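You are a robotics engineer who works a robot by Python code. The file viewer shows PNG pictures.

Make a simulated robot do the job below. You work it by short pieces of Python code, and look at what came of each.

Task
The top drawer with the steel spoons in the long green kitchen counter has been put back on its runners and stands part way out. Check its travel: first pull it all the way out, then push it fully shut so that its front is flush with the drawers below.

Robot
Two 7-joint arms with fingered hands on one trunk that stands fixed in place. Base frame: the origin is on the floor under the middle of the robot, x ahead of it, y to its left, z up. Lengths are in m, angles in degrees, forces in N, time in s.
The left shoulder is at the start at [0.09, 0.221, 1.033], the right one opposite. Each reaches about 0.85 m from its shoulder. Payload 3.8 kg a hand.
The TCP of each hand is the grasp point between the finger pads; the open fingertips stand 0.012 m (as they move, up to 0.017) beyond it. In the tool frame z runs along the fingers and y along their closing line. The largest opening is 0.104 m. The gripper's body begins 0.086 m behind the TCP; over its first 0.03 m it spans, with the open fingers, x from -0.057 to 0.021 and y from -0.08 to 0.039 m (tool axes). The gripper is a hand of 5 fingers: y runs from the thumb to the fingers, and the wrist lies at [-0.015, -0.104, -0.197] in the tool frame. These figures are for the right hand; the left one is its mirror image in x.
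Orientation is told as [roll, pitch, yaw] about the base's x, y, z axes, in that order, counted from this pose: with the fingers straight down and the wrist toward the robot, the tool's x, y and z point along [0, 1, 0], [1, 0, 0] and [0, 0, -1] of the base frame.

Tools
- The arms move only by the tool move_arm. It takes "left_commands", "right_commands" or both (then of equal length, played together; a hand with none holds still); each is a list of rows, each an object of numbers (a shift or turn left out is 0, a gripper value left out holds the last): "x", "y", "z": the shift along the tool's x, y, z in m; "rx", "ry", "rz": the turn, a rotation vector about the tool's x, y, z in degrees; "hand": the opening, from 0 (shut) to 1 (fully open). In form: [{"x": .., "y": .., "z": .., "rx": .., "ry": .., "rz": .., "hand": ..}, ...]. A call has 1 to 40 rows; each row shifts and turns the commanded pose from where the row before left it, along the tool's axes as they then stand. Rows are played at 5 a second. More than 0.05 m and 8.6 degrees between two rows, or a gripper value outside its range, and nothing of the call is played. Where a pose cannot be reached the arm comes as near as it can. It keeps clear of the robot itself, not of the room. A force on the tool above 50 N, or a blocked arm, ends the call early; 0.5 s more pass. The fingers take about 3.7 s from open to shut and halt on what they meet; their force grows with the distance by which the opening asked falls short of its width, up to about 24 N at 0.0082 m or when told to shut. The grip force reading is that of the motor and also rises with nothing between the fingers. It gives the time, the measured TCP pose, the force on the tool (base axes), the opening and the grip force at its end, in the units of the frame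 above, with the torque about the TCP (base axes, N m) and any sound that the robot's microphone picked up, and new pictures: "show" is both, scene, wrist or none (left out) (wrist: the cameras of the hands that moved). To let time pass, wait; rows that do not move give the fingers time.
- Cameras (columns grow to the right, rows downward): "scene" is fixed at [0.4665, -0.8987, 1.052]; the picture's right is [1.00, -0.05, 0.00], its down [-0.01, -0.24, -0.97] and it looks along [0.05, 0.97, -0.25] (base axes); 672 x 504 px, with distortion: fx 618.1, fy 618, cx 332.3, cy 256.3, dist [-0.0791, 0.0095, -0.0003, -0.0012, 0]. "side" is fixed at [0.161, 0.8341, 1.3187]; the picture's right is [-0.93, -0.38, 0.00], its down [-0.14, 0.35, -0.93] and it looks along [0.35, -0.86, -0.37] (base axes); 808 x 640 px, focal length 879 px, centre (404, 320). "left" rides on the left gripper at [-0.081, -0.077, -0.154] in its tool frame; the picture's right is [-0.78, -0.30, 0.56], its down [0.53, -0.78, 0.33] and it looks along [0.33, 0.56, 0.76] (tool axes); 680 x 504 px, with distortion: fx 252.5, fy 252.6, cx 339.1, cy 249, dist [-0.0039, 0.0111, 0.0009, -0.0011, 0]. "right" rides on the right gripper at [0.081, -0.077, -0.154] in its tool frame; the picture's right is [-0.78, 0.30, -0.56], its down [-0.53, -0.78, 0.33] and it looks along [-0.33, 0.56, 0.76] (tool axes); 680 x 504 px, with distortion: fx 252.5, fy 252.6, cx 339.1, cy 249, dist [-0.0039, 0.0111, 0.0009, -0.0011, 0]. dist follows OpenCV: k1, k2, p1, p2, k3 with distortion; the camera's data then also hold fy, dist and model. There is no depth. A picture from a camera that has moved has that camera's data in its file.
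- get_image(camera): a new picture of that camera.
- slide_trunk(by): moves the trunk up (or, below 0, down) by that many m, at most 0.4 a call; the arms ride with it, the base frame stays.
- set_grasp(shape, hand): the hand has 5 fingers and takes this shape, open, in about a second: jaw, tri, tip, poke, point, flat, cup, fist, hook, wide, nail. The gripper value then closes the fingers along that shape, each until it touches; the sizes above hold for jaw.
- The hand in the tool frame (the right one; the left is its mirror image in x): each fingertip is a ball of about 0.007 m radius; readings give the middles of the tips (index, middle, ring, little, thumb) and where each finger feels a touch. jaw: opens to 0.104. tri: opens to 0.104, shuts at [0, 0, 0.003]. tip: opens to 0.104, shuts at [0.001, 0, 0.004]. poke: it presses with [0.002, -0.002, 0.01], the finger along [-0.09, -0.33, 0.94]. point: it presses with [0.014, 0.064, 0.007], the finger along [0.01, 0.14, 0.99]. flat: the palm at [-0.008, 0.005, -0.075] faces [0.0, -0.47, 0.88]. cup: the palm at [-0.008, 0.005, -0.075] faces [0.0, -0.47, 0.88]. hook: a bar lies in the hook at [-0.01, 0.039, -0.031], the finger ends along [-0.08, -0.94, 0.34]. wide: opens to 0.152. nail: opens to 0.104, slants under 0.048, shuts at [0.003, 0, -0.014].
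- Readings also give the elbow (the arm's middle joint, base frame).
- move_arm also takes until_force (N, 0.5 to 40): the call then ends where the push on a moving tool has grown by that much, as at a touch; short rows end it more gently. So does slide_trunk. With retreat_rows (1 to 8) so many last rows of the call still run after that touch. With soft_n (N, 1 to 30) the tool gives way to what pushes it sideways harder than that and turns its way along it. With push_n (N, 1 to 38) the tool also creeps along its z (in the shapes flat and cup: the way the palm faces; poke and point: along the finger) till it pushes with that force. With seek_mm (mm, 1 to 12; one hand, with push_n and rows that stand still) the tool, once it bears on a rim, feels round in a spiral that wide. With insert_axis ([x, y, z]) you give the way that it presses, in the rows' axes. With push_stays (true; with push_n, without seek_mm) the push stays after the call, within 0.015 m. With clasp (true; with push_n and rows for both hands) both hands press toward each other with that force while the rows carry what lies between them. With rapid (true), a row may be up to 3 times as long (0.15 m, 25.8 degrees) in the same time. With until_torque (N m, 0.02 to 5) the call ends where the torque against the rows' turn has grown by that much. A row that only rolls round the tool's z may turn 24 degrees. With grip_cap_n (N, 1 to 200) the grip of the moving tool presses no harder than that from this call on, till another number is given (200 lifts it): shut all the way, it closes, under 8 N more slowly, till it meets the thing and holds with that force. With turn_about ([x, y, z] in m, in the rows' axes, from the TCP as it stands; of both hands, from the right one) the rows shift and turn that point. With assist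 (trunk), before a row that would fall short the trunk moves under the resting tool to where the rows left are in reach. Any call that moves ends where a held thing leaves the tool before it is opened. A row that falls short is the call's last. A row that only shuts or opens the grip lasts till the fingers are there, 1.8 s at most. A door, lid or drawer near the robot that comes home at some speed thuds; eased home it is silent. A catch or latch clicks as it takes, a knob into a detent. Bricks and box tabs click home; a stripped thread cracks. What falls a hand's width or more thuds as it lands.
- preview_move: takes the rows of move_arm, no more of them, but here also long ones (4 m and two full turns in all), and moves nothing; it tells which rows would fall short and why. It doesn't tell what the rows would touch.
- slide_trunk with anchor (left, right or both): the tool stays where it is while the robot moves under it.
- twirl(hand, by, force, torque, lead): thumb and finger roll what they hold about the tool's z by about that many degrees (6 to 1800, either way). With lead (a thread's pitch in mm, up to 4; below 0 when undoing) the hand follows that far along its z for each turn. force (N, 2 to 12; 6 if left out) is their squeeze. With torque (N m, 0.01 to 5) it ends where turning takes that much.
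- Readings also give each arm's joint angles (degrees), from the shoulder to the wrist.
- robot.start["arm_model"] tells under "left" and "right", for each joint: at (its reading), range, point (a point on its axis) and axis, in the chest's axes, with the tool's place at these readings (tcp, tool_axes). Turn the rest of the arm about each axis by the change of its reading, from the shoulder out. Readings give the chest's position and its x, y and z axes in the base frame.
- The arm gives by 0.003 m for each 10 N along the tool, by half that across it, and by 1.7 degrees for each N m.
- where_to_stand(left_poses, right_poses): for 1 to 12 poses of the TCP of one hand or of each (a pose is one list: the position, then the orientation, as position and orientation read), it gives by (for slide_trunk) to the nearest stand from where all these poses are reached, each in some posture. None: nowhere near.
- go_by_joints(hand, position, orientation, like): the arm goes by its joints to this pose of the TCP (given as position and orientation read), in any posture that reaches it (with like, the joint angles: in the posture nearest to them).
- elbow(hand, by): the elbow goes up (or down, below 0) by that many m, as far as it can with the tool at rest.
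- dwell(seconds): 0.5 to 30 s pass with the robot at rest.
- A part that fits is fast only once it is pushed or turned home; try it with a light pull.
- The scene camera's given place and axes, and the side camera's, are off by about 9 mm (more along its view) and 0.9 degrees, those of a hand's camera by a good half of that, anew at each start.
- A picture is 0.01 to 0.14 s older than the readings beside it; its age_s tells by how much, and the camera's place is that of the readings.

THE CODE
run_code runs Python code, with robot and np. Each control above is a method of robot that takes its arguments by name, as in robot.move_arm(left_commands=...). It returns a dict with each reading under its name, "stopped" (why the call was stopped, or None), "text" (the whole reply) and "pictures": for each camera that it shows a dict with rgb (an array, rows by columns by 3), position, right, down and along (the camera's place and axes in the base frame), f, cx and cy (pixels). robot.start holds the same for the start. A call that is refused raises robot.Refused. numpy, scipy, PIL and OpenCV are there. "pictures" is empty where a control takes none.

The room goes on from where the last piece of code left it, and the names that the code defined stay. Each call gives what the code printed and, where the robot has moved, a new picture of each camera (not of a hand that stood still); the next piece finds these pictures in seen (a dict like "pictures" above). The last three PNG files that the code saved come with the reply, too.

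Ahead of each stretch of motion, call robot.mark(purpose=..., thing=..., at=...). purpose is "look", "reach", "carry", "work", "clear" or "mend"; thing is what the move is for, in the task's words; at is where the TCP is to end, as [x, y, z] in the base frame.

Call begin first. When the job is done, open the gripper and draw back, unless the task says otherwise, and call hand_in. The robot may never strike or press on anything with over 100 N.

Request:
begin()

```text
The code runs in /workdir/runs/start0.
clock: 0.0
left_position: [0.5493, 0.1021, 0.8559]
left_orientation: [0.0, 0.1, 0.0]
left_ft_force: [0.1, -0.3, 0.2]
left_wrist_torque: [0.02, 0.0, 0.02]
left_opening: 0.1036
left_grip_force: 0.1
left_shape: jaw
left_fingertips: [[-0.0061, 0.0572, 0.003], [0.0108, 0.0593, 0.0042], [0.0282, 0.0604, 0.0003], [0.0426, 0.0572, -0.0193], [-0.0004, -0.0583, 0.0016]]
left_joint angles: [49.2, 6.3, -21.6, 118.4, 4.7, -112.1, 23.8]
left_elbow: [0.2704, 0.2407, 0.8043]
right_position: [0.456, -0.3849, 0.9653]
right_orientation: [0.1, 0.0, -0.1]
right_ft_force: [-0.6, 0.1, 0.0]
right_wrist_torque: [0.01, 0.01, -0.01]
right_opening: 0.1038
right_grip_force: 0.0
right_shape: jaw
right_fingertips: [[0.0057, 0.0573, 0.0029], [-0.0116, 0.0585, 0.0046], [-0.0276, 0.0591, -0.0001], [-0.0429, 0.0571, -0.0187], [0.0003, -0.059, 0.0029]]
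right_joint angles: [51.5, 121.3, -24.8, 124.8, 105.2, -52.1, 23.0]
right_elbow: [0.0312, -0.4769, 1.1637]
trunk travel left (down, up): [-0.126, 0.33]
chest position: [0.0507, -0.0006, 1.0451]
chest axes: [[0.9598, 0.0, -0.2808], [0.0, 1.0, 0.0001], [0.2808, -0.0001, 0.9598]]
at 0 s; pictures: scene, right, left, side
```

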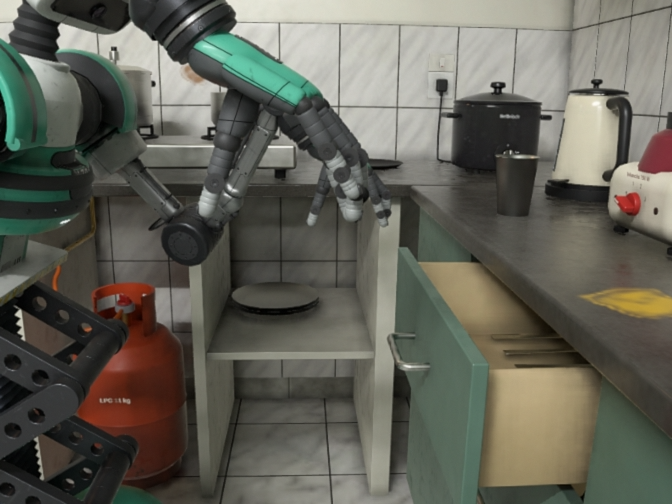

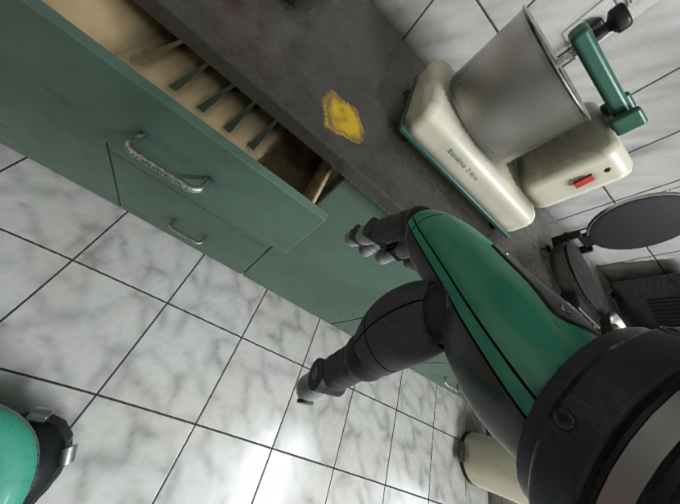

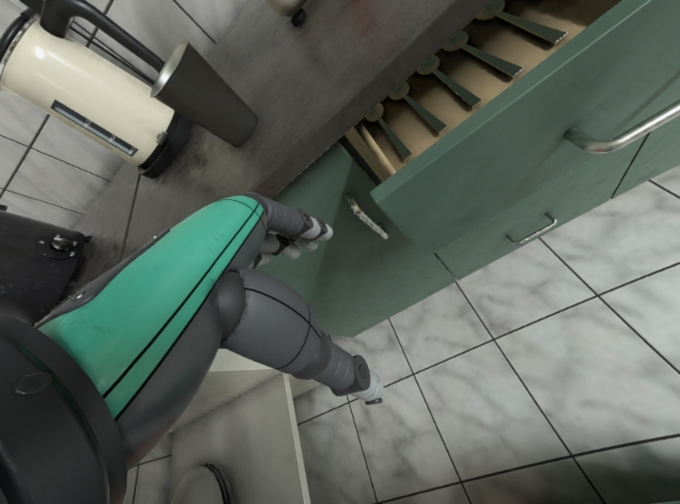

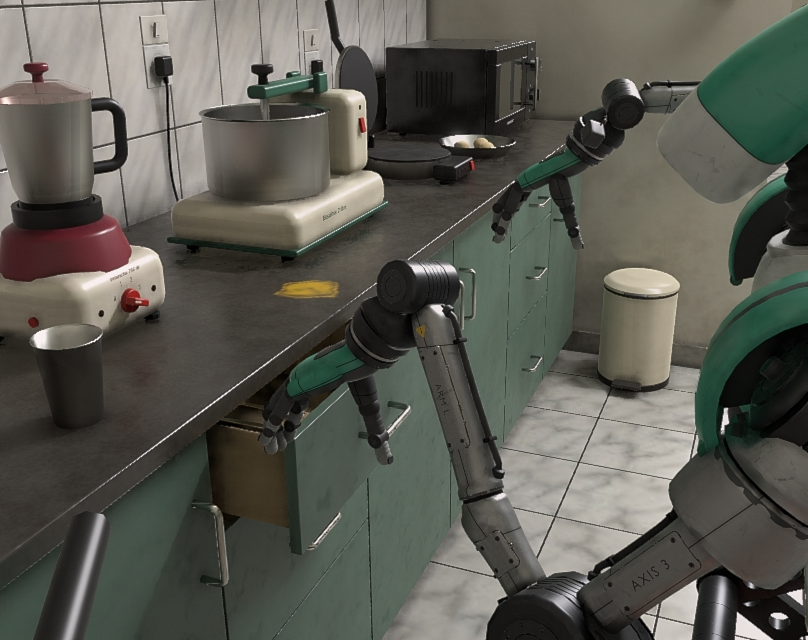

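```python
import cv2, json
from PIL import Image
S=robot.start
print(S.keys())
P=S['pictures']
for k,v in P.items():
    print(k,{a:(b if a!='rgb' else b.shape) for a,b in v.items()})
print(json.dumps(S['arm_model'],default=str))
def crop(pic,x0,y0,x1,y1,s,name):
    im=pic['rgb'][y0:y1,x0:x1]
    im=cv2.resize(im,None,fx=s,fy=s,interpolation=cv2.INTER_CUBIC).copy()
    step=20 if (x1-x0)>100 else 10
    for x in range((x0//step+1)*step,x1,step):
        X=int((x-x0+.5)*s); cv2.line(im,(X,0),(X,8),(255,255,0),1); cv2.putText(im,str(x),(X-12,20),0,0.4,(255,255,0),1)
    for y in range((y0//step+1)*step,y1,step):
        Y=int((y-y0+.5)*s); cv2.line(im,(0,Y),(8,Y),(255,255,0),1); cv2.putText(im,str(y),(10,Y+4),0,0.4,(255,255,0),1)
    Image.fromarray(im).save(name)
crop(P['scene'],370,230,630,504,4,'a.png')
crop(P['right'],90,60,350,280,4,'b.png')
crop(P['side'],190,360,450,580,4,'c.png')
```

```text
dict_keys(['stopped', 'text', 'clock', 'left_position', 'left_orientation', 'left_ft_force', 'left_wrist_torque', 'left_opening', 'left_grip_force', 'left_shape', 'left_fingertips', 'left_joint angles', 'left_elbow', 'right_position', 'right_orientation', 'right_ft_force', 'right_wrist_torque', 'right_opening', 'right_grip_force', 'right_shape', 'right_fingertips', 'right_joint angles', 'right_elbow', 'trunk travel left (down, up)', 'chest position', 'chest axes', 'pictures', 'arm_model'])
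scene {'position': array([ 0.4665, -0.8987,  1.052 ]), 'right': array([ 0.9989, -0.047 ,  0.    ]), 'down': array([-0.0115, -0.245 , -0.9694]), 'along': array([ 0.0455,  0.9684, -0.2453]), 'f': 618.1, 'cx': 332.3, 'cy': 256.3, 'fy': 618.0, 'dist': array([-0.0791,  0.0095, -0.0003, -0.0012,  0.    ]), 'model': 'radial', 'age_s': 0.039, 'rgb': (504, 672, 3)}
right {'position': array([ 0.379 , -0.3031,  1.1178]), 'right': array([ 0.2958, -0.7765,  0.5565]), 'down': array([-0.7769, -0.5344, -0.3328]), 'along': array([ 0.5558, -0.334 , -0.7613]), 'f': 252.5, 'cx': 339.1, 'cy': 249.0, 'fy': 252.6, 'dist': array([-0.0039,  0.0111,  0.0009, -0.0011,  0.    ]), 'model': 'radial', 'age_s': 0.038, 'rgb': (504, 680, 3)}
left {'position': array([0.4713, 0.0211, 1.0117]), 'right': array([-0.2956, -0.7766, -0.5563]), 'down': array([-0.7758,  0.5349, -0.3346]), 'along': array([ 0.5574,  0.3327, -0.7607]), 'f': 252.5, 'cx': 339.1, 'cy': 249.0, 'fy': 252.6, 'dist': array([-0.0039,  0.0111,  0.0009, -0.0011,  0.    ]), 'model': 'radial', 'age_s': 0.039, 'rgb': (504, 680, 3)}
side {'position': array([0.161 , 0.8341, 1.3187]), 'right': array([-0.9259, -0.3777,  0.    ]), 'down': array([-0.1412,  0.3461, -0.9275]), 'along': array([ 0.3503, -0.8588, -0.3738]), 'f': 879.2, 'cx': 404.0, 'cy': 320.0, 'age_s': 0.089, 'rgb': (640, 808, 3)}
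{"left": {"at": [49.18, 6.32, -21.6, 118.37, 4.69, -112.13, 23.84], "range": [[-66.0, 170.0], [-23.0, 147.0], [-147.0, 147.0], [2.0, 144.0], [-164.0, 164.0], [-115.0, 115.0], [-172.0, 172.0]], "point": [[0.0397, 0.1522, 0.0002], [0.0397, 0.2212, 0.0002], [0.1056, 0.2308, -0.0567], [0.2782, 0.2425, -0.1695], [0.3282, 0.2009, -0.0819], [0.3738, 0.1175, 0.1198], [0.4179, 0.1175, 0.087]], "axis": [[0.0, -1.0, 0.0001], [0.6535, 0.0, 0.7569], [-0.7523, -0.11, 0.6496], [-0.1631, -0.9242, -0.3454], [-0.2042, 0.3742, -0.9046], [-0.2415, -0.9148, -0.3239], [-0.8018, 0.0001, 0.5976]], "slides": [false, false, false, false, false, false, false], "tcp": [0.5294, 0.1025, -0.0402], "tool_axes": [[-0.0001, 1.0, -0.0002], [0.9598, 0.0001, 0.2807], [0.2807, -0.0002, -0.9598]]}, "right": {"at": [51.49, 121.32, -24.78, 124.8, 105.16, -52.13, 23.0], "range": [[-66.0, 170.0], [-23.0, 147.0], [-147.0, 147.0], [2.0, 144.0], [-164.0, 164.0], [-115.0, 115.0], [-172.0, 172.0]], "point": [[0.0397, -0.152, 0.0002], [0.0397, -0.221, 0.0002], [0.004, -0.2958, 0.0286], [-0.0542, -0.4769, 0.1092], [0.0475, -0.4689, 0.1479], [0.2541, -0.4001, 0.196], [0.2982, -0.4001, 0.1631]], "axis": [[0.0, -1.0, 0.0001], [-0.6225, 0.0, -0.7826], [-0.4069, -0.8542, 0.3237], [-0.3461, 0.4721, 0.8108], [0.9264, 0.3086, 0.2157], [0.2337, -0.9205, 0.3132], [0.8018, 0.0002, -0.5976]], "slides": [false, false, false, false, false, false, false], "tcp": [0.4097, -0.3851, 0.036], "tool_axes": [[-0.0003, 1.0, 0.0], [0.9598, 0.0002, 0.2806], [0.2806, 0.0001, -0.9598]]}}
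at 0 s; pictures: a.png, b.png, c.png
```

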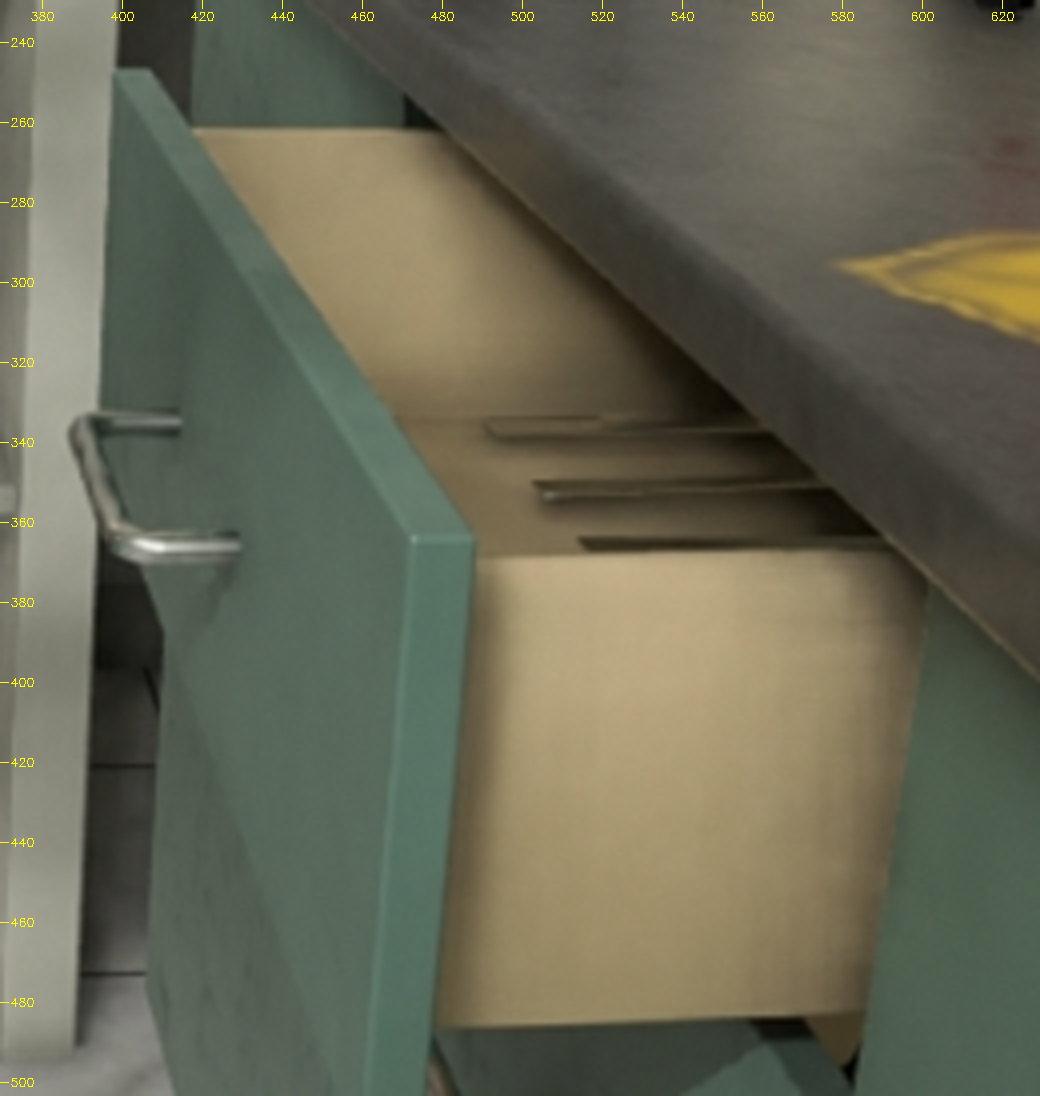

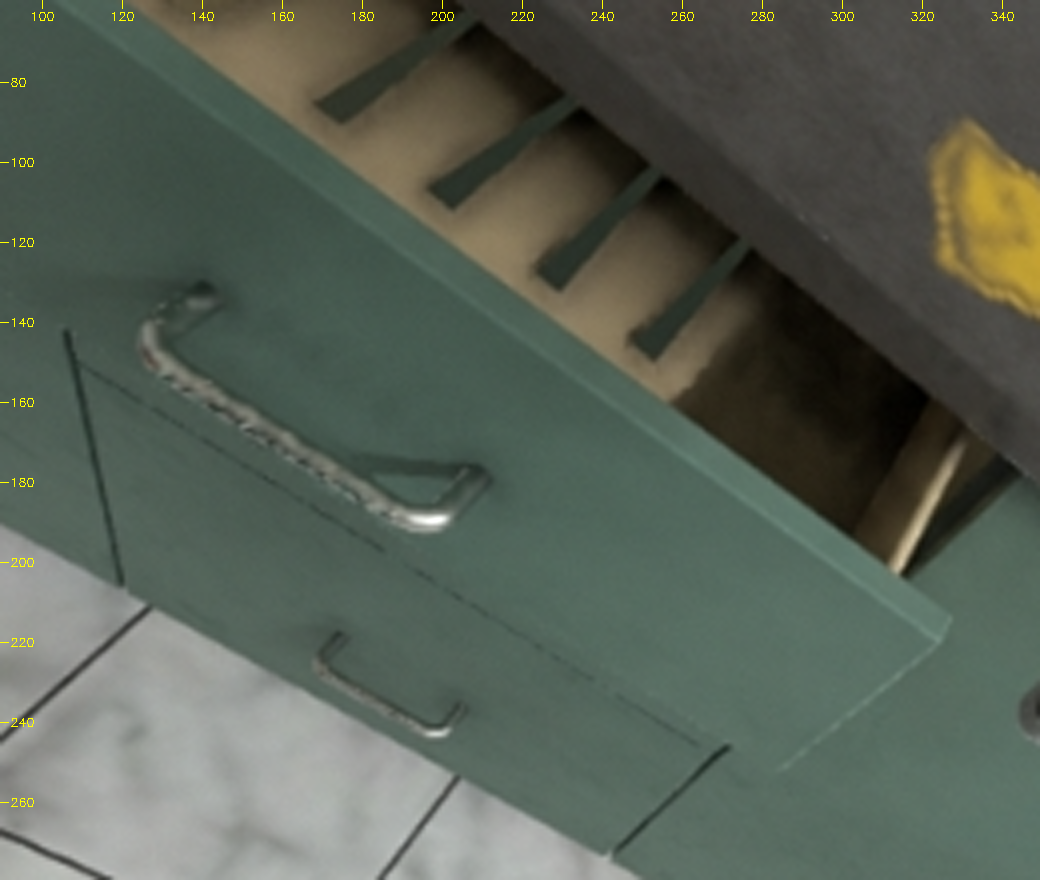

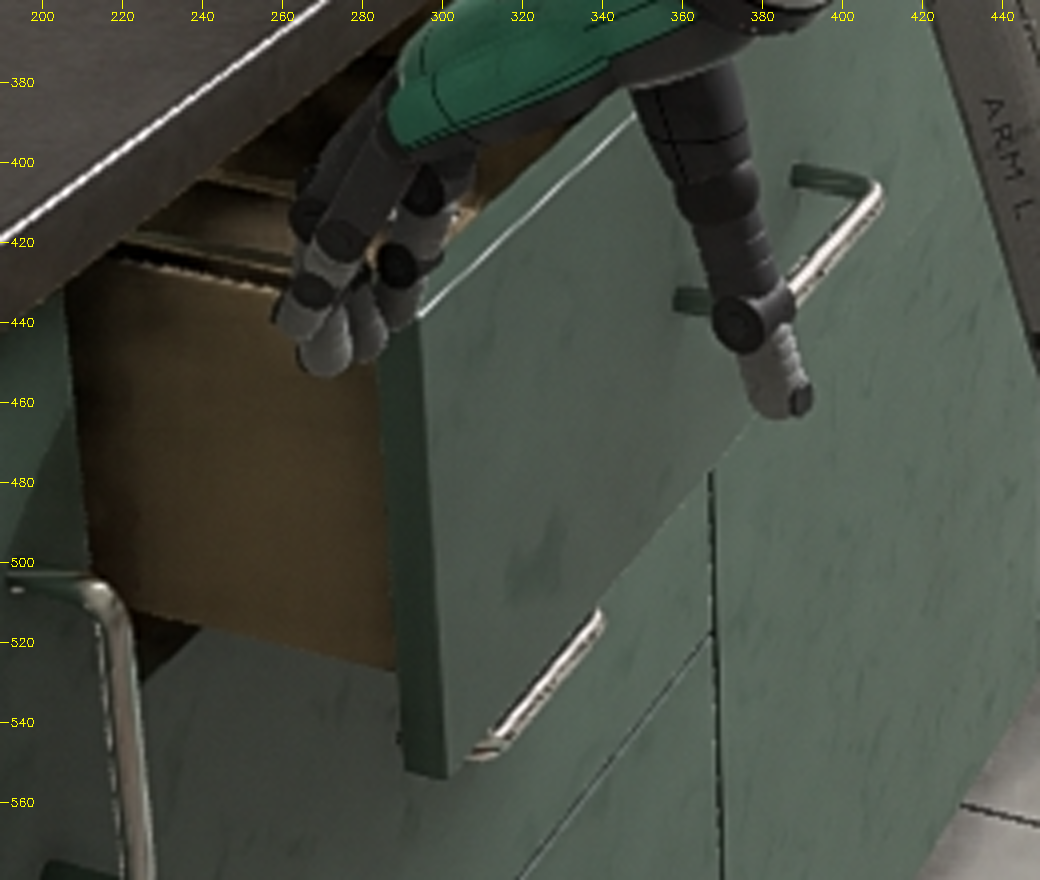

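```python
def KD(p):
    K=np.array([[p['f'],0,p['cx']],[0,p.get('fy',p['f']),p['cy']],[0,0,1.]])
    return K,np.array(p.get('dist',np.zeros(5)),float)
def Rc(p): return np.array([p['right'],p['down'],p['along']]).T
def ray(p,uv):
    K,D=KD(p)
    n=cv2.undistortPoints(np.array([[uv]],float),K,D)[0,0]
    d=Rc(p)@np.array([n[0],n[1],1]); return np.array(p['position']),d/np.linalg.norm(d)
def proj(p,X):
    K,D=KD(p); X=np.atleast_2d(X).astype(float)
    Xc=(X-p['position'])@Rc(p)
    return cv2.projectPoints(Xc,np.zeros(3),np.zeros(3),K,D)[0][:,0]
def tri(obs):
    A=np.zeros((3,3));b=np.zeros(3);rs=[]
    for p,uv in obs:
        o,d=ray(p,uv);M=np.eye(3)-np.outer(d,d);A+=M;b+=M@o;rs.append((o,M))
    X=np.linalg.solve(A,b)
    return X.round(4),[round(float(np.linalg.norm(M@(X-o))),4) for o,M in rs]
def onplane(p,uv,ax,val):
    o,d=ray(p,uv); return (o+d*(val-o[ax])/d[ax]).round(4)
sc,ri,le,si=P['scene'],P['right'],P['left'],P['side']
print('foot +y',tri([(sc,(414,335)),(ri,(141,133)),(si,(358,434)),(le,(570,134))]))
print('foot -y',tri([(sc,(429,366)),(ri,(209.5,178)),(si,(388,403))]))
print('top front corner -y',tri([(sc,(472,364)),(ri,(324,219))]))
print('top front corner +y',tri([(sc,(398,247)),(si,(294,438)),(le,(378,202))]))
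print('bend +y',tri([(sc,(389,335)),(ri,(124,145)),(le,(594,152))]))
print('bend -y',tri([(sc,(399,366)),(ri,(197,192)),(si,(410,406))]))
crop(le,330,0,680,280,3,'a.png')
crop(ri,0,0,340,290,3,'b.png')
```

```text
foot +y (array([ 0.6191, -0.1185,  0.7403]), [0.0049, 0.0053, 0.0129, 0.0105])
foot -y (array([ 0.6185, -0.2146,  0.7361]), [0.0041, 0.009, 0.009])
top front corner -y (array([ 0.62  , -0.39  ,  0.8234]), [0.0037, 0.0037])
top front corner +y (array([0.6195, 0.0528, 0.821 ]), [0.0051, 0.0103, 0.0101])
bend +y (array([ 0.5872, -0.1214,  0.7485]), [0.0085, 0.0019, 0.0066])
bend -y (array([ 0.5834, -0.2152,  0.7376]), [0.0052, 0.0101, 0.0084])
at 0 s; pictures: a.png, b.png
```

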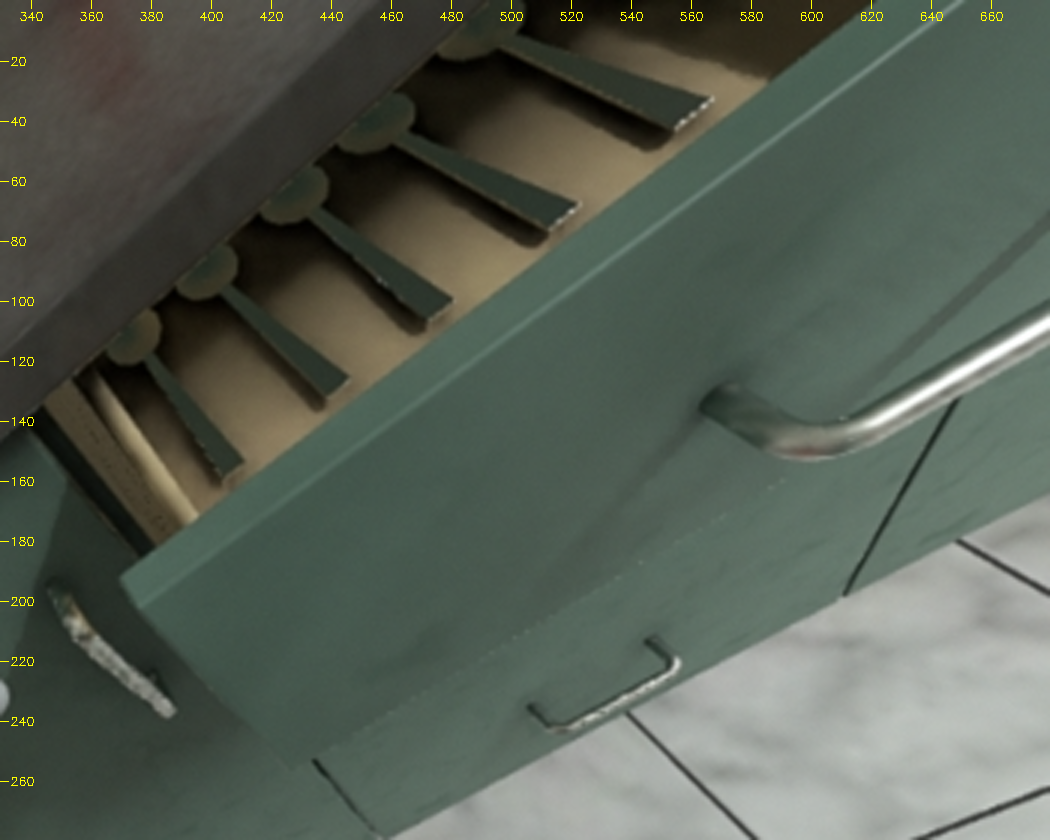

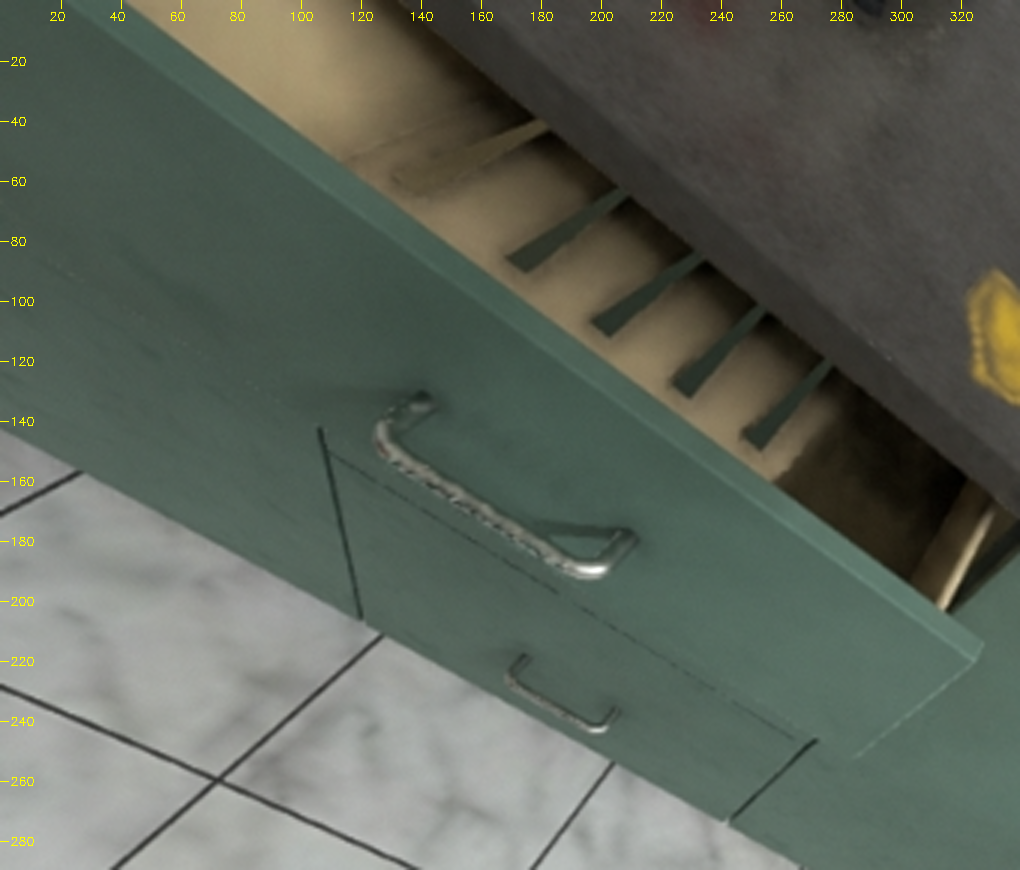

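```python
from scipy.spatial.transform import Rotation as Rot
R0=np.array([[0,1,0],[1,0,0],[0,0,-1.]]).T
def Rtool(o): return Rot.from_euler('xyz',o,degrees=True).as_matrix()@R0
def ori(R): return Rot.from_matrix(R@R0.T).as_euler('xyz',degrees=True)
def tips(r,h): return np.array(r[h+'_position'])+np.array(r[h+'_fingertips'])@Rtool(r[h+'_orientation']).T
def crop(pic,x0,y0,x1,y1,s,name=None,pts=None):
    im=pic['rgb'][y0:y1,x0:x1]
    im=cv2.resize(im,None,fx=s,fy=s,interpolation=cv2.INTER_CUBIC).copy()
    step=20 if (x1-x0)>140 else 10
    for x in range((x0//step+1)*step,x1,step):
        X=int((x-x0+.5)*s); cv2.line(im,(X,0),(X,8),(255,255,0),1); cv2.putText(im,str(x),(X-12,20),0,0.4,(255,255,0),1)
    for y in range((y0//step+1)*step,y1,step):
        Y=int((y-y0+.5)*s); cv2.line(im,(0,Y),(8,Y),(255,255,0),1); cv2.putText(im,str(y),(10,Y+4),0,0.4,(255,255,0),1)
    if pts is not None:
        for u,v in proj(pic,pts):
            cv2.circle(im,(int((u-x0+.5)*s),int((v-y0+.5)*s)),3,(255,0,0),-1)
    if name: Image.fromarray(im).save(name)
    return im
T=np.vstack([tips(S,'right'),tips(S,'left')])
print(T.round(4)); print(proj(sc,T).round(1)); print(proj(si,T).round(1))
crop(sc,190,150,410,240,6,'a.png',T)
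crop(si,250,400,410,480,7,'b.png',T)
crop(si,470,190,610,270,7,'c.png',T)
```

```text
[[ 0.5133 -0.3793  0.9624]
 [ 0.5145 -0.3966  0.9607]
 [ 0.5151 -0.4126  0.9654]
 [ 0.513  -0.4279  0.9839]
 [ 0.397  -0.3845  0.9624]
 [ 0.6065  0.096   0.8528]
 [ 0.6086  0.1129  0.8516]
 [ 0.6097  0.1303  0.8555]
 [ 0.6065  0.1447  0.8751]
 [ 0.491   0.1017  0.8544]]
[[358.5 208.3]
 [361.7 213.9]
 [364.4 211.7]
 [364.  191.4]
 [220.6 210.6]
 [388.7 224.7]
 [388.6 223.4]
 [387.9 219.1]
 [385.2 206.4]
 [318.6 223.6]]
[[493.4 225.7]
 [496.  223.8]
 [498.8 218.1]
 [503.5 203.9]
 [572.4 233.2]
 [282.1 423.7]
 [272.7 431.4]
 [263.3 435.4]
 [257.7 425.7]
 [376.3 445. ]]
at 0 s; pictures: a.png, b.png, c.png
```

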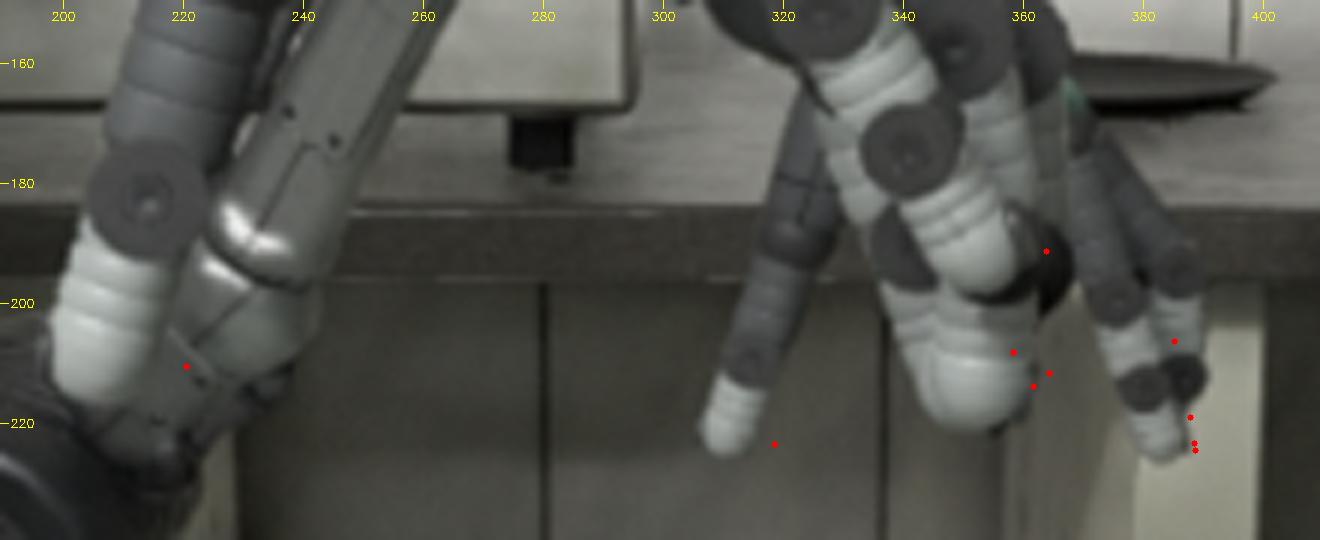

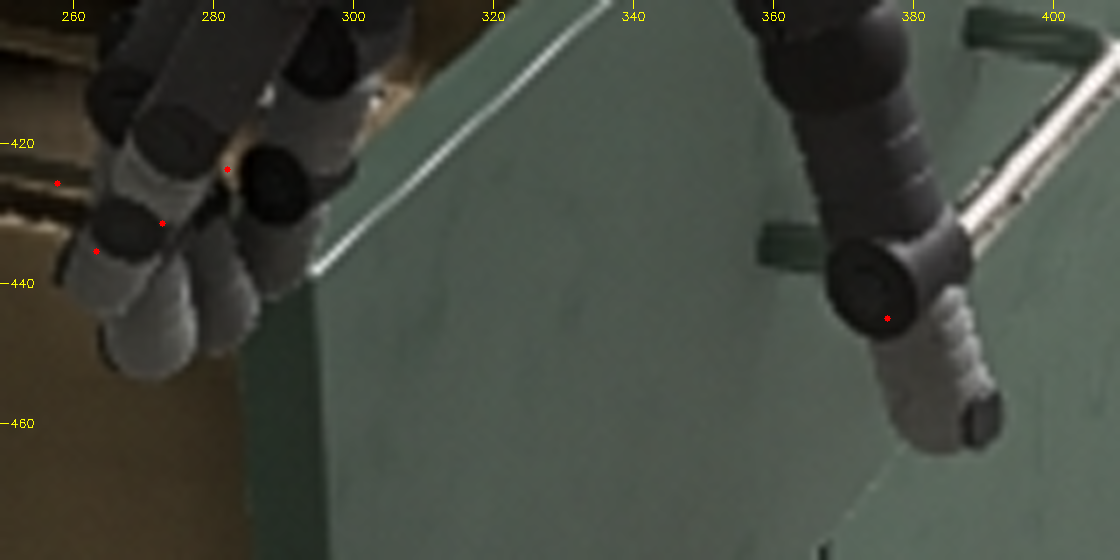

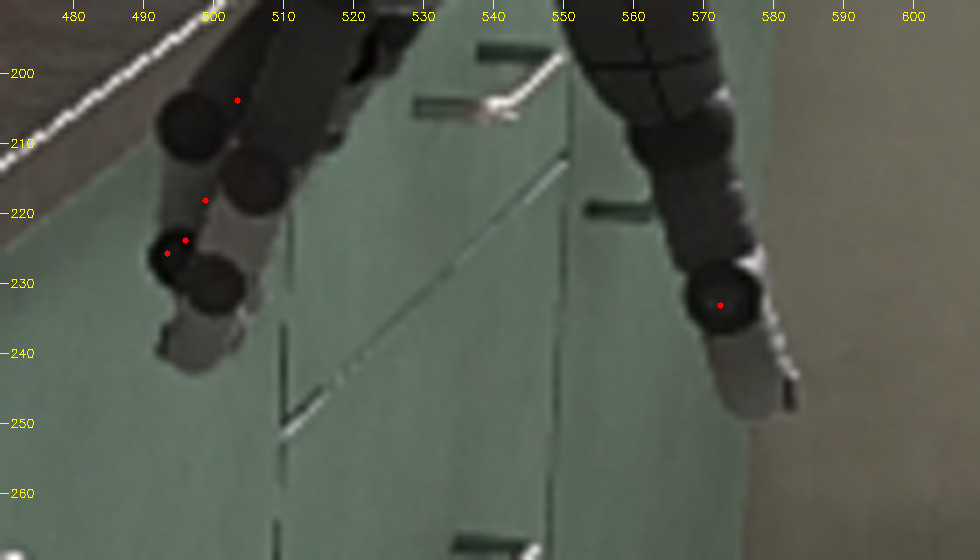

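```python
from scipy.optimize import least_squares
def adj(p,d):
    q=dict(p); R=Rc(p); Rn=R@Rot.from_rotvec(d[3:]).as_matrix()
    q['position']=np.array(p['position'])+R@d[:3]; q['right'],q['down'],q['along']=Rn.T
    return q
known=[('scene',T[4],(206.5,209.5)),('scene',T[3],(352,191.5)),('scene',T[9],(310.5,221.5)),('scene',T[6],(383,222)),
('side',T[9],(384,458)),('side',T[7],(270.5,448)),('side',T[6],(280,444)),('side',T[5],(288,436.5)),('side',T[8],(265,438.5)),('side',T[4],(577,244.5)),('side',T[0],(497.5,238))]
names=['scene','side','right','left']
def model(g):
    x,y,z,yaw,hw,W,top,bot,xc,zb=g
    n=np.array([np.cos(yaw),np.sin(yaw),0]); t=np.array([-np.sin(yaw),np.cos(yaw),0]); u=np.array([0,0,1.]); c=np.array([x,y,z])
    c2=c+n*xc; c2[2]=zb
    return dict(fp=c+hw*t,fm=c-hw*t,tp=c+W*t+top*u,tm=c-W*t+top*u,bp=c+W*t-bot*u,bm=c-W*t-bot*u,lp=c2+(W+.0015)*t,lm=c2-(W+.0015)*t)
obs=[('scene','fp',(414,335)),('right','fp',(141,133.5)),('side','fp',(358.5,434.5)),('left','fp',(569,133)),
('scene','fm',(429,366)),('right','fm',(209.5,178)),('side','fm',(388,403)),
('scene','tm',(472.5,364)),('right','tm',(324,219)),('scene','tp',(398,247)),('side','tp',(294,438.5)),('left','tp',(376.5,202)),
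('side','bp',(301,554)),('right','bm',(284,252)),
('right','lp',(120,206)),('right','lm',(242,273)),('left','lm',(611,198)),('left','lp',(456,280))]
def res(v):
    cams={n:adj(P[n],v[6*i:6*i+6]) for i,n in enumerate(names)}
    r=[]
    for i,n in enumerate(names):
        k=1 if i<2 else .55
        r+=list(v[6*i:6*i+3]/(np.array([.005,.005,.008])*k))+list(v[6*i+3:6*i+6]/(np.radians(.55)*k))
    for n,X,uv in known: r+=list((proj(cams[n],X)[0]-uv)/1.2)
    m=model(v[24:])
    for n,k,uv in obs: r+=list((proj(cams[n],m[k])[0]-uv)/0.8)
    return np.array(r)
v0=np.r_[np.zeros(24),.62,-.167,.74,0,.048,.22,.08,.08,.14,.1]
sol=least_squares(res,v0,x_scale=0.01)
v=sol.x; print(v[:24].reshape(4,6).round(4)); print(v[24:].round(4)); print(np.sqrt(np.diag(np.linalg.inv(sol.jac.T@sol.jac)))[24:].round(4)); print(sol.fun.round(1))
D={n:v[6*i:6*i+6] for i,n in enumerate(names)}
C={n:adj(P[n],D[n]) for n in names}
z=v[26]
for n,uv in [('scene',(393,350)),('right',(158,169)),('side',(399,422)),('left',(650,121))]: print(n,onplane(C[n],uv,2,z))
print('bar thickness',onplane(C['scene'],(420,363),1,-.215),onplane(C['scene'],(420,370),1,-.215))
crop(C['right'],270,200,430,420,4,'a.png',T[:5]); crop(C['left'],250,200,410,420,4,'b.png',T[5:])
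```

```text
[[ 0.0081 -0.0027  0.0067 -0.0048  0.0037 -0.0059]
 [-0.0035 -0.0003 -0.0017  0.0137 -0.0034  0.0054]
 [ 0.0013 -0.0005 -0.     -0.0019  0.003   0.0017]
 [-0.0002  0.0025  0.0086 -0.0001  0.0016 -0.0012]]
[ 6.259e-01 -1.703e-01  7.429e-01  7.000e-04  5.030e-02  2.227e-01
  8.110e-02  7.850e-02  1.221e-01  1.150e-01]
[0.0009 0.0014 0.0011 0.0028 0.0006 0.0011 0.0009 0.0015 0.0029 0.006 ]
[ 1.6 -0.5  0.8 -0.5  0.4 -0.6 -0.7 -0.1 -0.2  1.4 -0.4  0.6  0.5 -0.2
 -0.  -0.4  0.6  0.3 -0.1  0.9  2.  -0.   0.3 -0.2  0.7 -0.  -0.1 -0.3
  0.8  0.4 -0.8  0.1 -0.5 -0.4 -0.2  0.3 -0.3  0.3  0.8  0.1 -0.2  0.2
  0.   0.2  0.5 -0.3  0.5  0.1  0.4 -0.4  0.2 -0.6 -0.3  0.1  0.4  0.5
 -0.2 -0.2 -0.2  0.1 -0.2 -0.1  0.1  0.1 -1.  -0.5  0.2  0.2  0.2  0.3
 -0.2 -0.2 -0.4  0.4 -0.1  0.2  0.4  0.1  0.1  0.2  0.4 -0.7]
scene [ 0.5896 -0.1695  0.7429]
right [ 0.5909 -0.1662  0.7429]
side [ 0.5881 -0.1723  0.7429]
left [ 0.5955 -0.155   0.7429]
bar thickness [ 0.6156 -0.215   0.745 ] [ 0.616  -0.215   0.7359]
at 0 s; pictures: a.png, b.png
```

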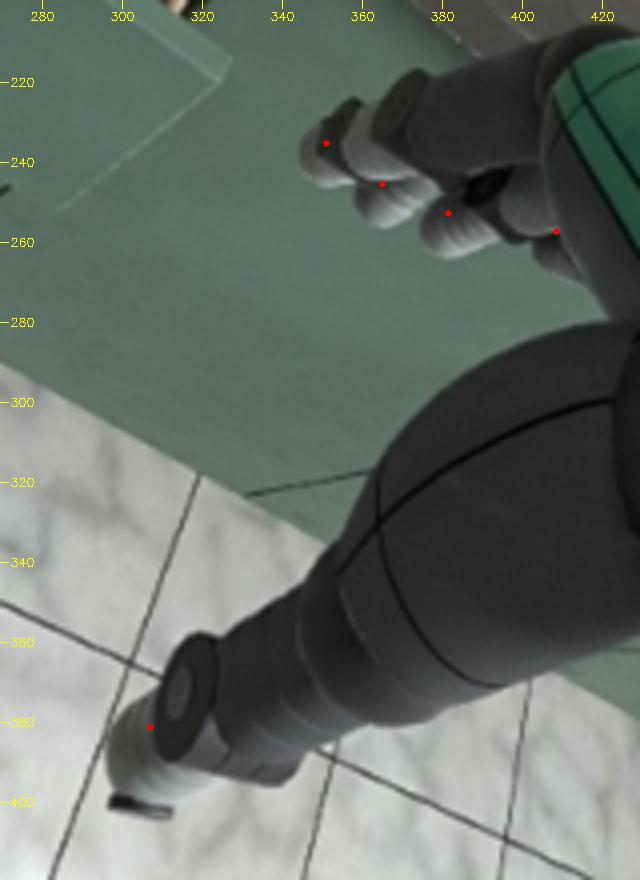

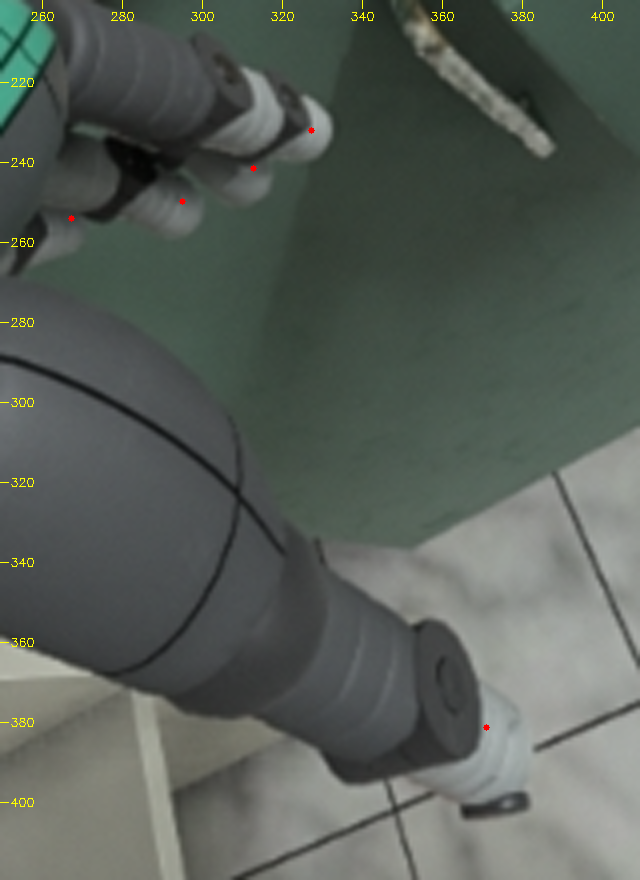

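```python
def rows_from(p0,Rr0,poses):
    rows=[];p=np.array(p0,float);R=Rr0
    for q in poses:
        pn,Rn=np.array(q[0],float),q[1]
        d=R.T@(pn-p); w=Rot.from_matrix(R.T@Rn).as_rotvec(degrees=True)
        r=dict(x=float(d[0]),y=float(d[1]),z=float(d[2]),rx=float(w[0]),ry=float(w[1]),rz=float(w[2]))
        if len(q)>2 and q[2] is not None: r['hand']=float(q[2])
        rows.append(r);p,R=pn,Rn
    return rows
print('counter lower edge / cabinet face',onplane(C['scene'],(602,376),1,-0.395),onplane(C['scene'],(584,498),1,-0.395),onplane(C['side'],(206,432),1,0.055),onplane(C['side'],(212,500),1,0.055))
print('counter top edge',[onplane(C['side'],uv,2,zz) for zz in(0.86,0.87) for uv in [(190,419),(270,361)]],[onplane(C['scene'],(560,310),2,zz) for zz in (0.86,0.87)])
print('wall',onplane(C['side'],(150,219),2,0.86))
p0=S['right_position'];Rr=Rtool(S['right_orientation'])
print(Rtool([0,-45,0]).round(2))
for pitch in (-30,-45,-60):
  for yaw in (0,):
    R=Rtool([0,pitch,yaw])
    poses=[([.53,-.16,.82],R),([.59,-.16,.742],R)]+[([x,-.16,.742],R) for x in np.arange(.55,.26,-.03)]
    r=robot.preview_move(right_commands=rows_from(p0,Rr,poses))
    print(pitch,yaw,r['text'])
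print(r.keys())
```

```text
counter lower edge / cabinet face [ 0.7483 -0.395   0.8098] [ 0.7482 -0.395   0.6791] [0.7463 0.055  0.8101] [0.7474 0.055  0.7139]
counter top edge [array([0.7235, 0.1124, 0.86  ]), array([ 0.722 , -0.0615,  0.86  ]), array([0.7113, 0.1282, 0.87  ]), array([ 0.7099, -0.042 ,  0.87  ])] [array([ 0.7193, -0.3546,  0.86  ]), array([ 0.7066, -0.3824,  0.87  ])]
wall [ 1.3264 -0.6061  0.86  ]
[[ 0.    0.71  0.71]
 [ 1.    0.    0.  ]
 [ 0.    0.71 -0.71]]
-30 0 right hand would fall short: row 7, 8, 9, 10, 11, 12 (row 7: joint 4 at its end (1 is at the shoulder); short by 0.025 m and 0.0 degrees; the last pose is in reach with the trunk moved by 0.1 m; with assist the robot looks for a place from which the rows are in reach)
right fingertips at the last pose, as now bent (base frame): [[0.33, -0.155, 0.767], [0.331, -0.172, 0.766], [0.329, -0.189, 0.77], [0.318, -0.204, 0.785], [0.228, -0.161, 0.709]]
-45 0 right hand would fall short: row 1, 2, 9, 10, 11, 12 (row 1: joint 4 at its end (1 is at the shoulder); short by 0.161 m and 27.0 degrees; the last pose is in reach with the trunk moved by 0.05 m; with assist the robot looks for a place from which the rows are in reach)
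right fingertips at the last pose, as now bent (base frame): [[0.322, -0.155, 0.779], [0.323, -0.172, 0.779], [0.32, -0.189, 0.782], [0.306, -0.204, 0.794], [0.238, -0.161, 0.697]]
-60 0 right hand would fall short: row 1, 2, 3, 4, 5, 6, 7, 8, 9, 10, 11, 12 (row 1: joint 4 at its end (1 is at the shoulder); short by 0.186 m and 40.0 degrees; another posture of the arm reaches the last pose; with assist the robot looks for a place from which the rows are in reach)
right fingertips at the last pose, as now bent (base frame): [[0.31, -0.155, 0.789], [0.311, -0.172, 0.789], [0.308, -0.189, 0.792], [0.291, -0.204, 0.799], [0.251, -0.161, 0.688]]
dict_keys(['stopped', 'text', 'right hand would fall short', 'right fingertips at the last pose, as now bent (base frame)', 'pictures'])
at 0 s; pictures: scene, side
```

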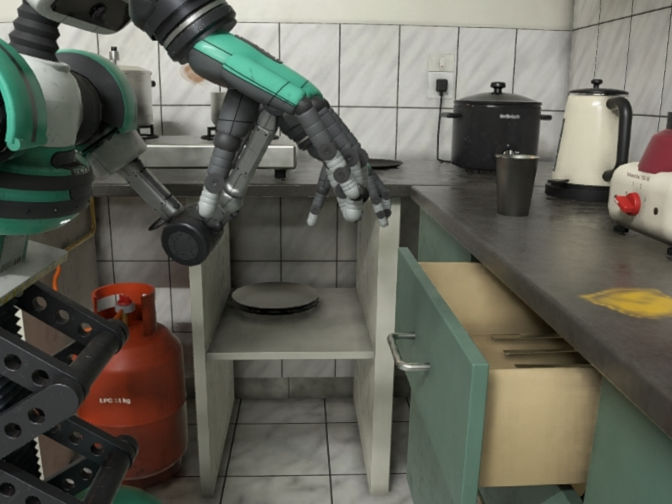

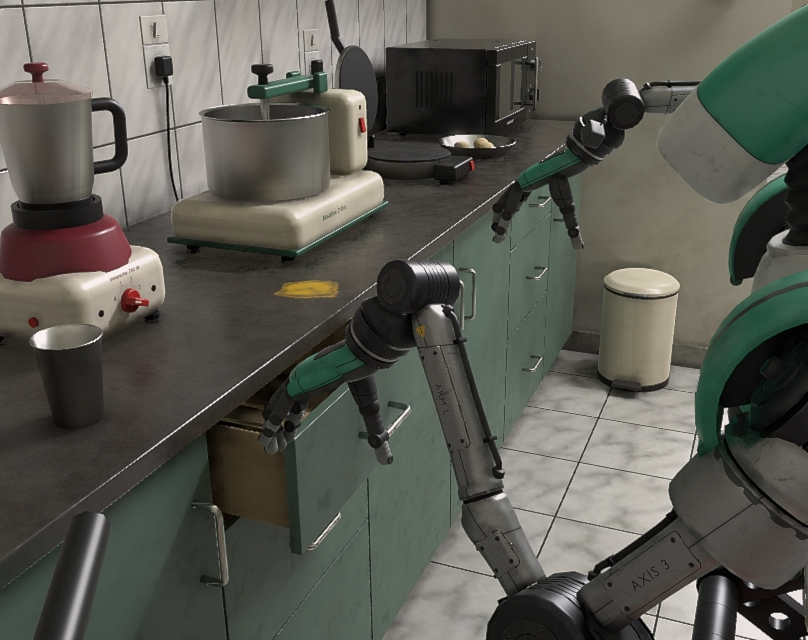

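```python
SH=np.array([.09,-.221,1.033]); WR=np.array([-.015,-.104,-.197]); HK=np.array([-.018,.039,-.031])
BAR=np.array([.590,-.170,.742])
def bez(ps,t):
    ps=[np.array(p,float) for p in ps]
    while len(ps)>1: ps=[(1-t)*a+t*b for a,b in zip(ps[:-1],ps[1:])]
    return ps[0]
for pitch in (-45,-55):
    R=Rtool([0,pitch,0]); G=BAR-R@HK
    pre=G+[-.035,0,.06]
    poses=[]
    for t in np.linspace(0,1,13)[1:]:
        poses.append((bez([p0,[.53,-.38,.86],[.55,-.26,.77],pre],t),Rtool([0,pitch*t**1.3,0])))
    print(G.round(3),[round(float(np.linalg.norm(p+Rq@WR-SH)),3) for p,Rq in poses])
    poses+=[(G,R)]+[([x,G[1],G[2]],R) for x in np.arange(.55,.24,-.03)]+[([.5,G[1],G[2]],R),([.73,G[1],G[2]],R)]
    r=robot.preview_move(right_commands=rows_from(p0,Rr,poses))
    print(pitch,len(poses),r['text'])
```

```text
[ 0.584 -0.152  0.693] [0.34, 0.334, 0.326, 0.317, 0.309, 0.302, 0.298, 0.298, 0.301, 0.307, 0.318, 0.331]
-45 26 every row is in reach
right fingertips at the last pose, as now bent (base frame): [[0.772, -0.146, 0.73], [0.773, -0.163, 0.73], [0.771, -0.18, 0.733], [0.756, -0.195, 0.745], [0.688, -0.152, 0.648]]
[ 0.593 -0.152  0.692] [0.338, 0.33, 0.321, 0.311, 0.302, 0.296, 0.294, 0.297, 0.305, 0.318, 0.336, 0.358]
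-55 26 right hand would fall short: row 20, 21, 22, 23, 24, 25 (row 20: the arm would meet the robot's body; short by 0.02 m and 0.0 degrees; another posture of the arm reaches the last pose; with assist the robot looks for a place from which the rows are in reach)
right fingertips at the last pose, as now bent (base frame): [[0.764, -0.146, 0.736], [0.765, -0.163, 0.737], [0.762, -0.18, 0.739], [0.745, -0.195, 0.748], [0.696, -0.152, 0.641]]
at 0 s; pictures: scene, side
```

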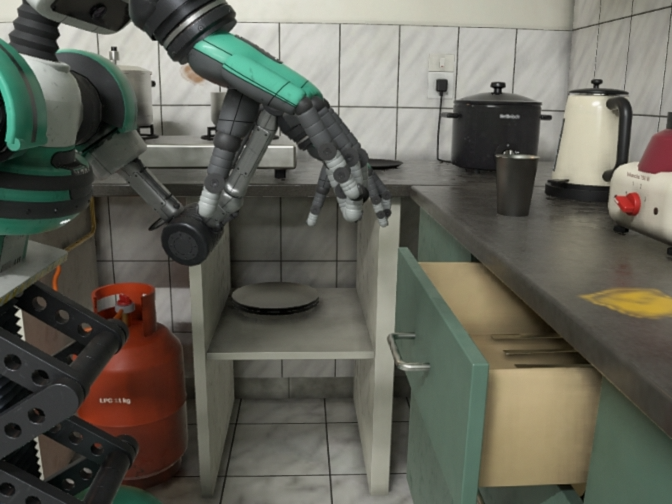

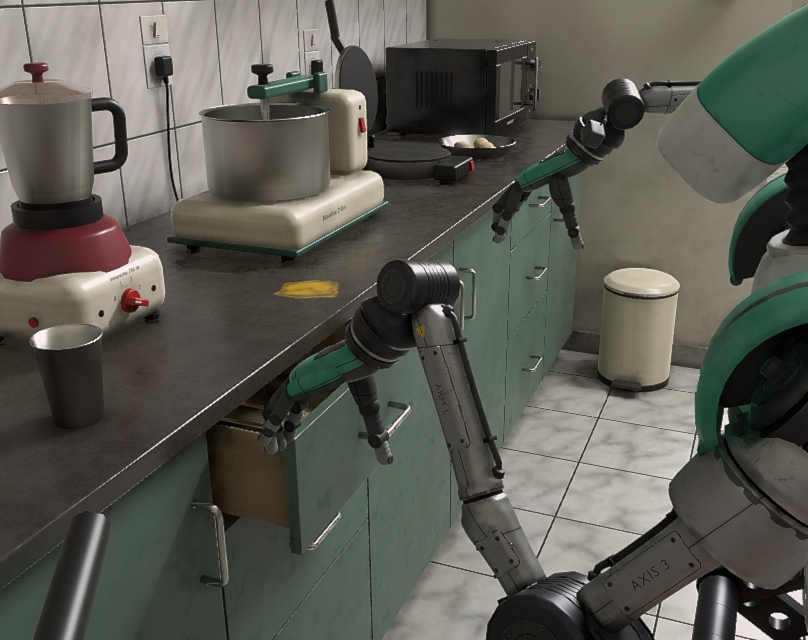

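```python
RG=Rtool([0,-45,0]); G=BAR-RG@HK
robot.mark(purpose='reach',thing='handle of the top drawer with the steel spoons',at=[float(a) for a in G])
r=robot.set_grasp(shape='hook',hand='right'); print(r['text'])
def pic(n):
    return adj(robot.get_image(camera=n)['pictures'][n],D[n])
q=pic('scene'); Rr=Rtool(r['right_orientation']); pp=np.array(r['right_position'])
pts=np.vstack([tips(r,'right'),pp+Rr@[-.01,.039,-.031],pp])
crop(q,180,20,420,240,4,'a.png',pts)
q2=pic('side'); crop(q2,470,130,610,260,7,'b.png',pts)
```

```text
clock: 1.6
left_position: [0.5492, 0.1021, 0.8559]
left_orientation: [0.0, 0.1, 0.0]
left_ft_force: [0.4, 1.6, 0.4]
left_wrist_torque: [0.0, 0.01, -0.01]
left_opening: 0.1036
left_grip_force: 0.0
left_shape: jaw
left_fingertips: [[-0.0061, 0.0572, 0.003], [0.0108, 0.0593, 0.0042], [0.0282, 0.0604, 0.0003], [0.0426, 0.0572, -0.0193], [-0.0004, -0.0583, 0.0016]]
left_joint angles: [49.2, 6.3, -21.6, 118.4, 4.7, -112.1, 23.8]
left_elbow: [0.2704, 0.2407, 0.8043]
right_position: [0.4559, -0.3849, 0.9654]
right_orientation: [0.1, 0.0, -0.1]
right_ft_force: [-0.7, -0.5, 0.1]
right_wrist_torque: [-0.03, 0.03, 0.02]
right_opening: 0.04
right_grip_force: 0.0
right_shape: hook
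right_fingertips: [[0.0083, 0.0333, -0.015], [-0.01, 0.0391, -0.0096], [-0.0291, 0.0339, -0.0132], [-0.0483, 0.0248, -0.0283], [0.0491, 0.0493, -0.0417]]
right_joint angles: [51.5, 121.3, -24.8, 124.8, 105.2, -52.1, 23.0]
right_elbow: [0.0312, -0.4769, 1.1637]
trunk travel left (down, up): [-0.126, 0.33]
chest position: [0.0507, -0.0006, 1.0451]
chest axes: [[0.9598, 0.0, -0.2807], [0.0, 1.0, 0.0001], [0.2807, -0.0001, 0.9598]]
at 2 s; pictures: scene, right, side, a.png, b.png
```

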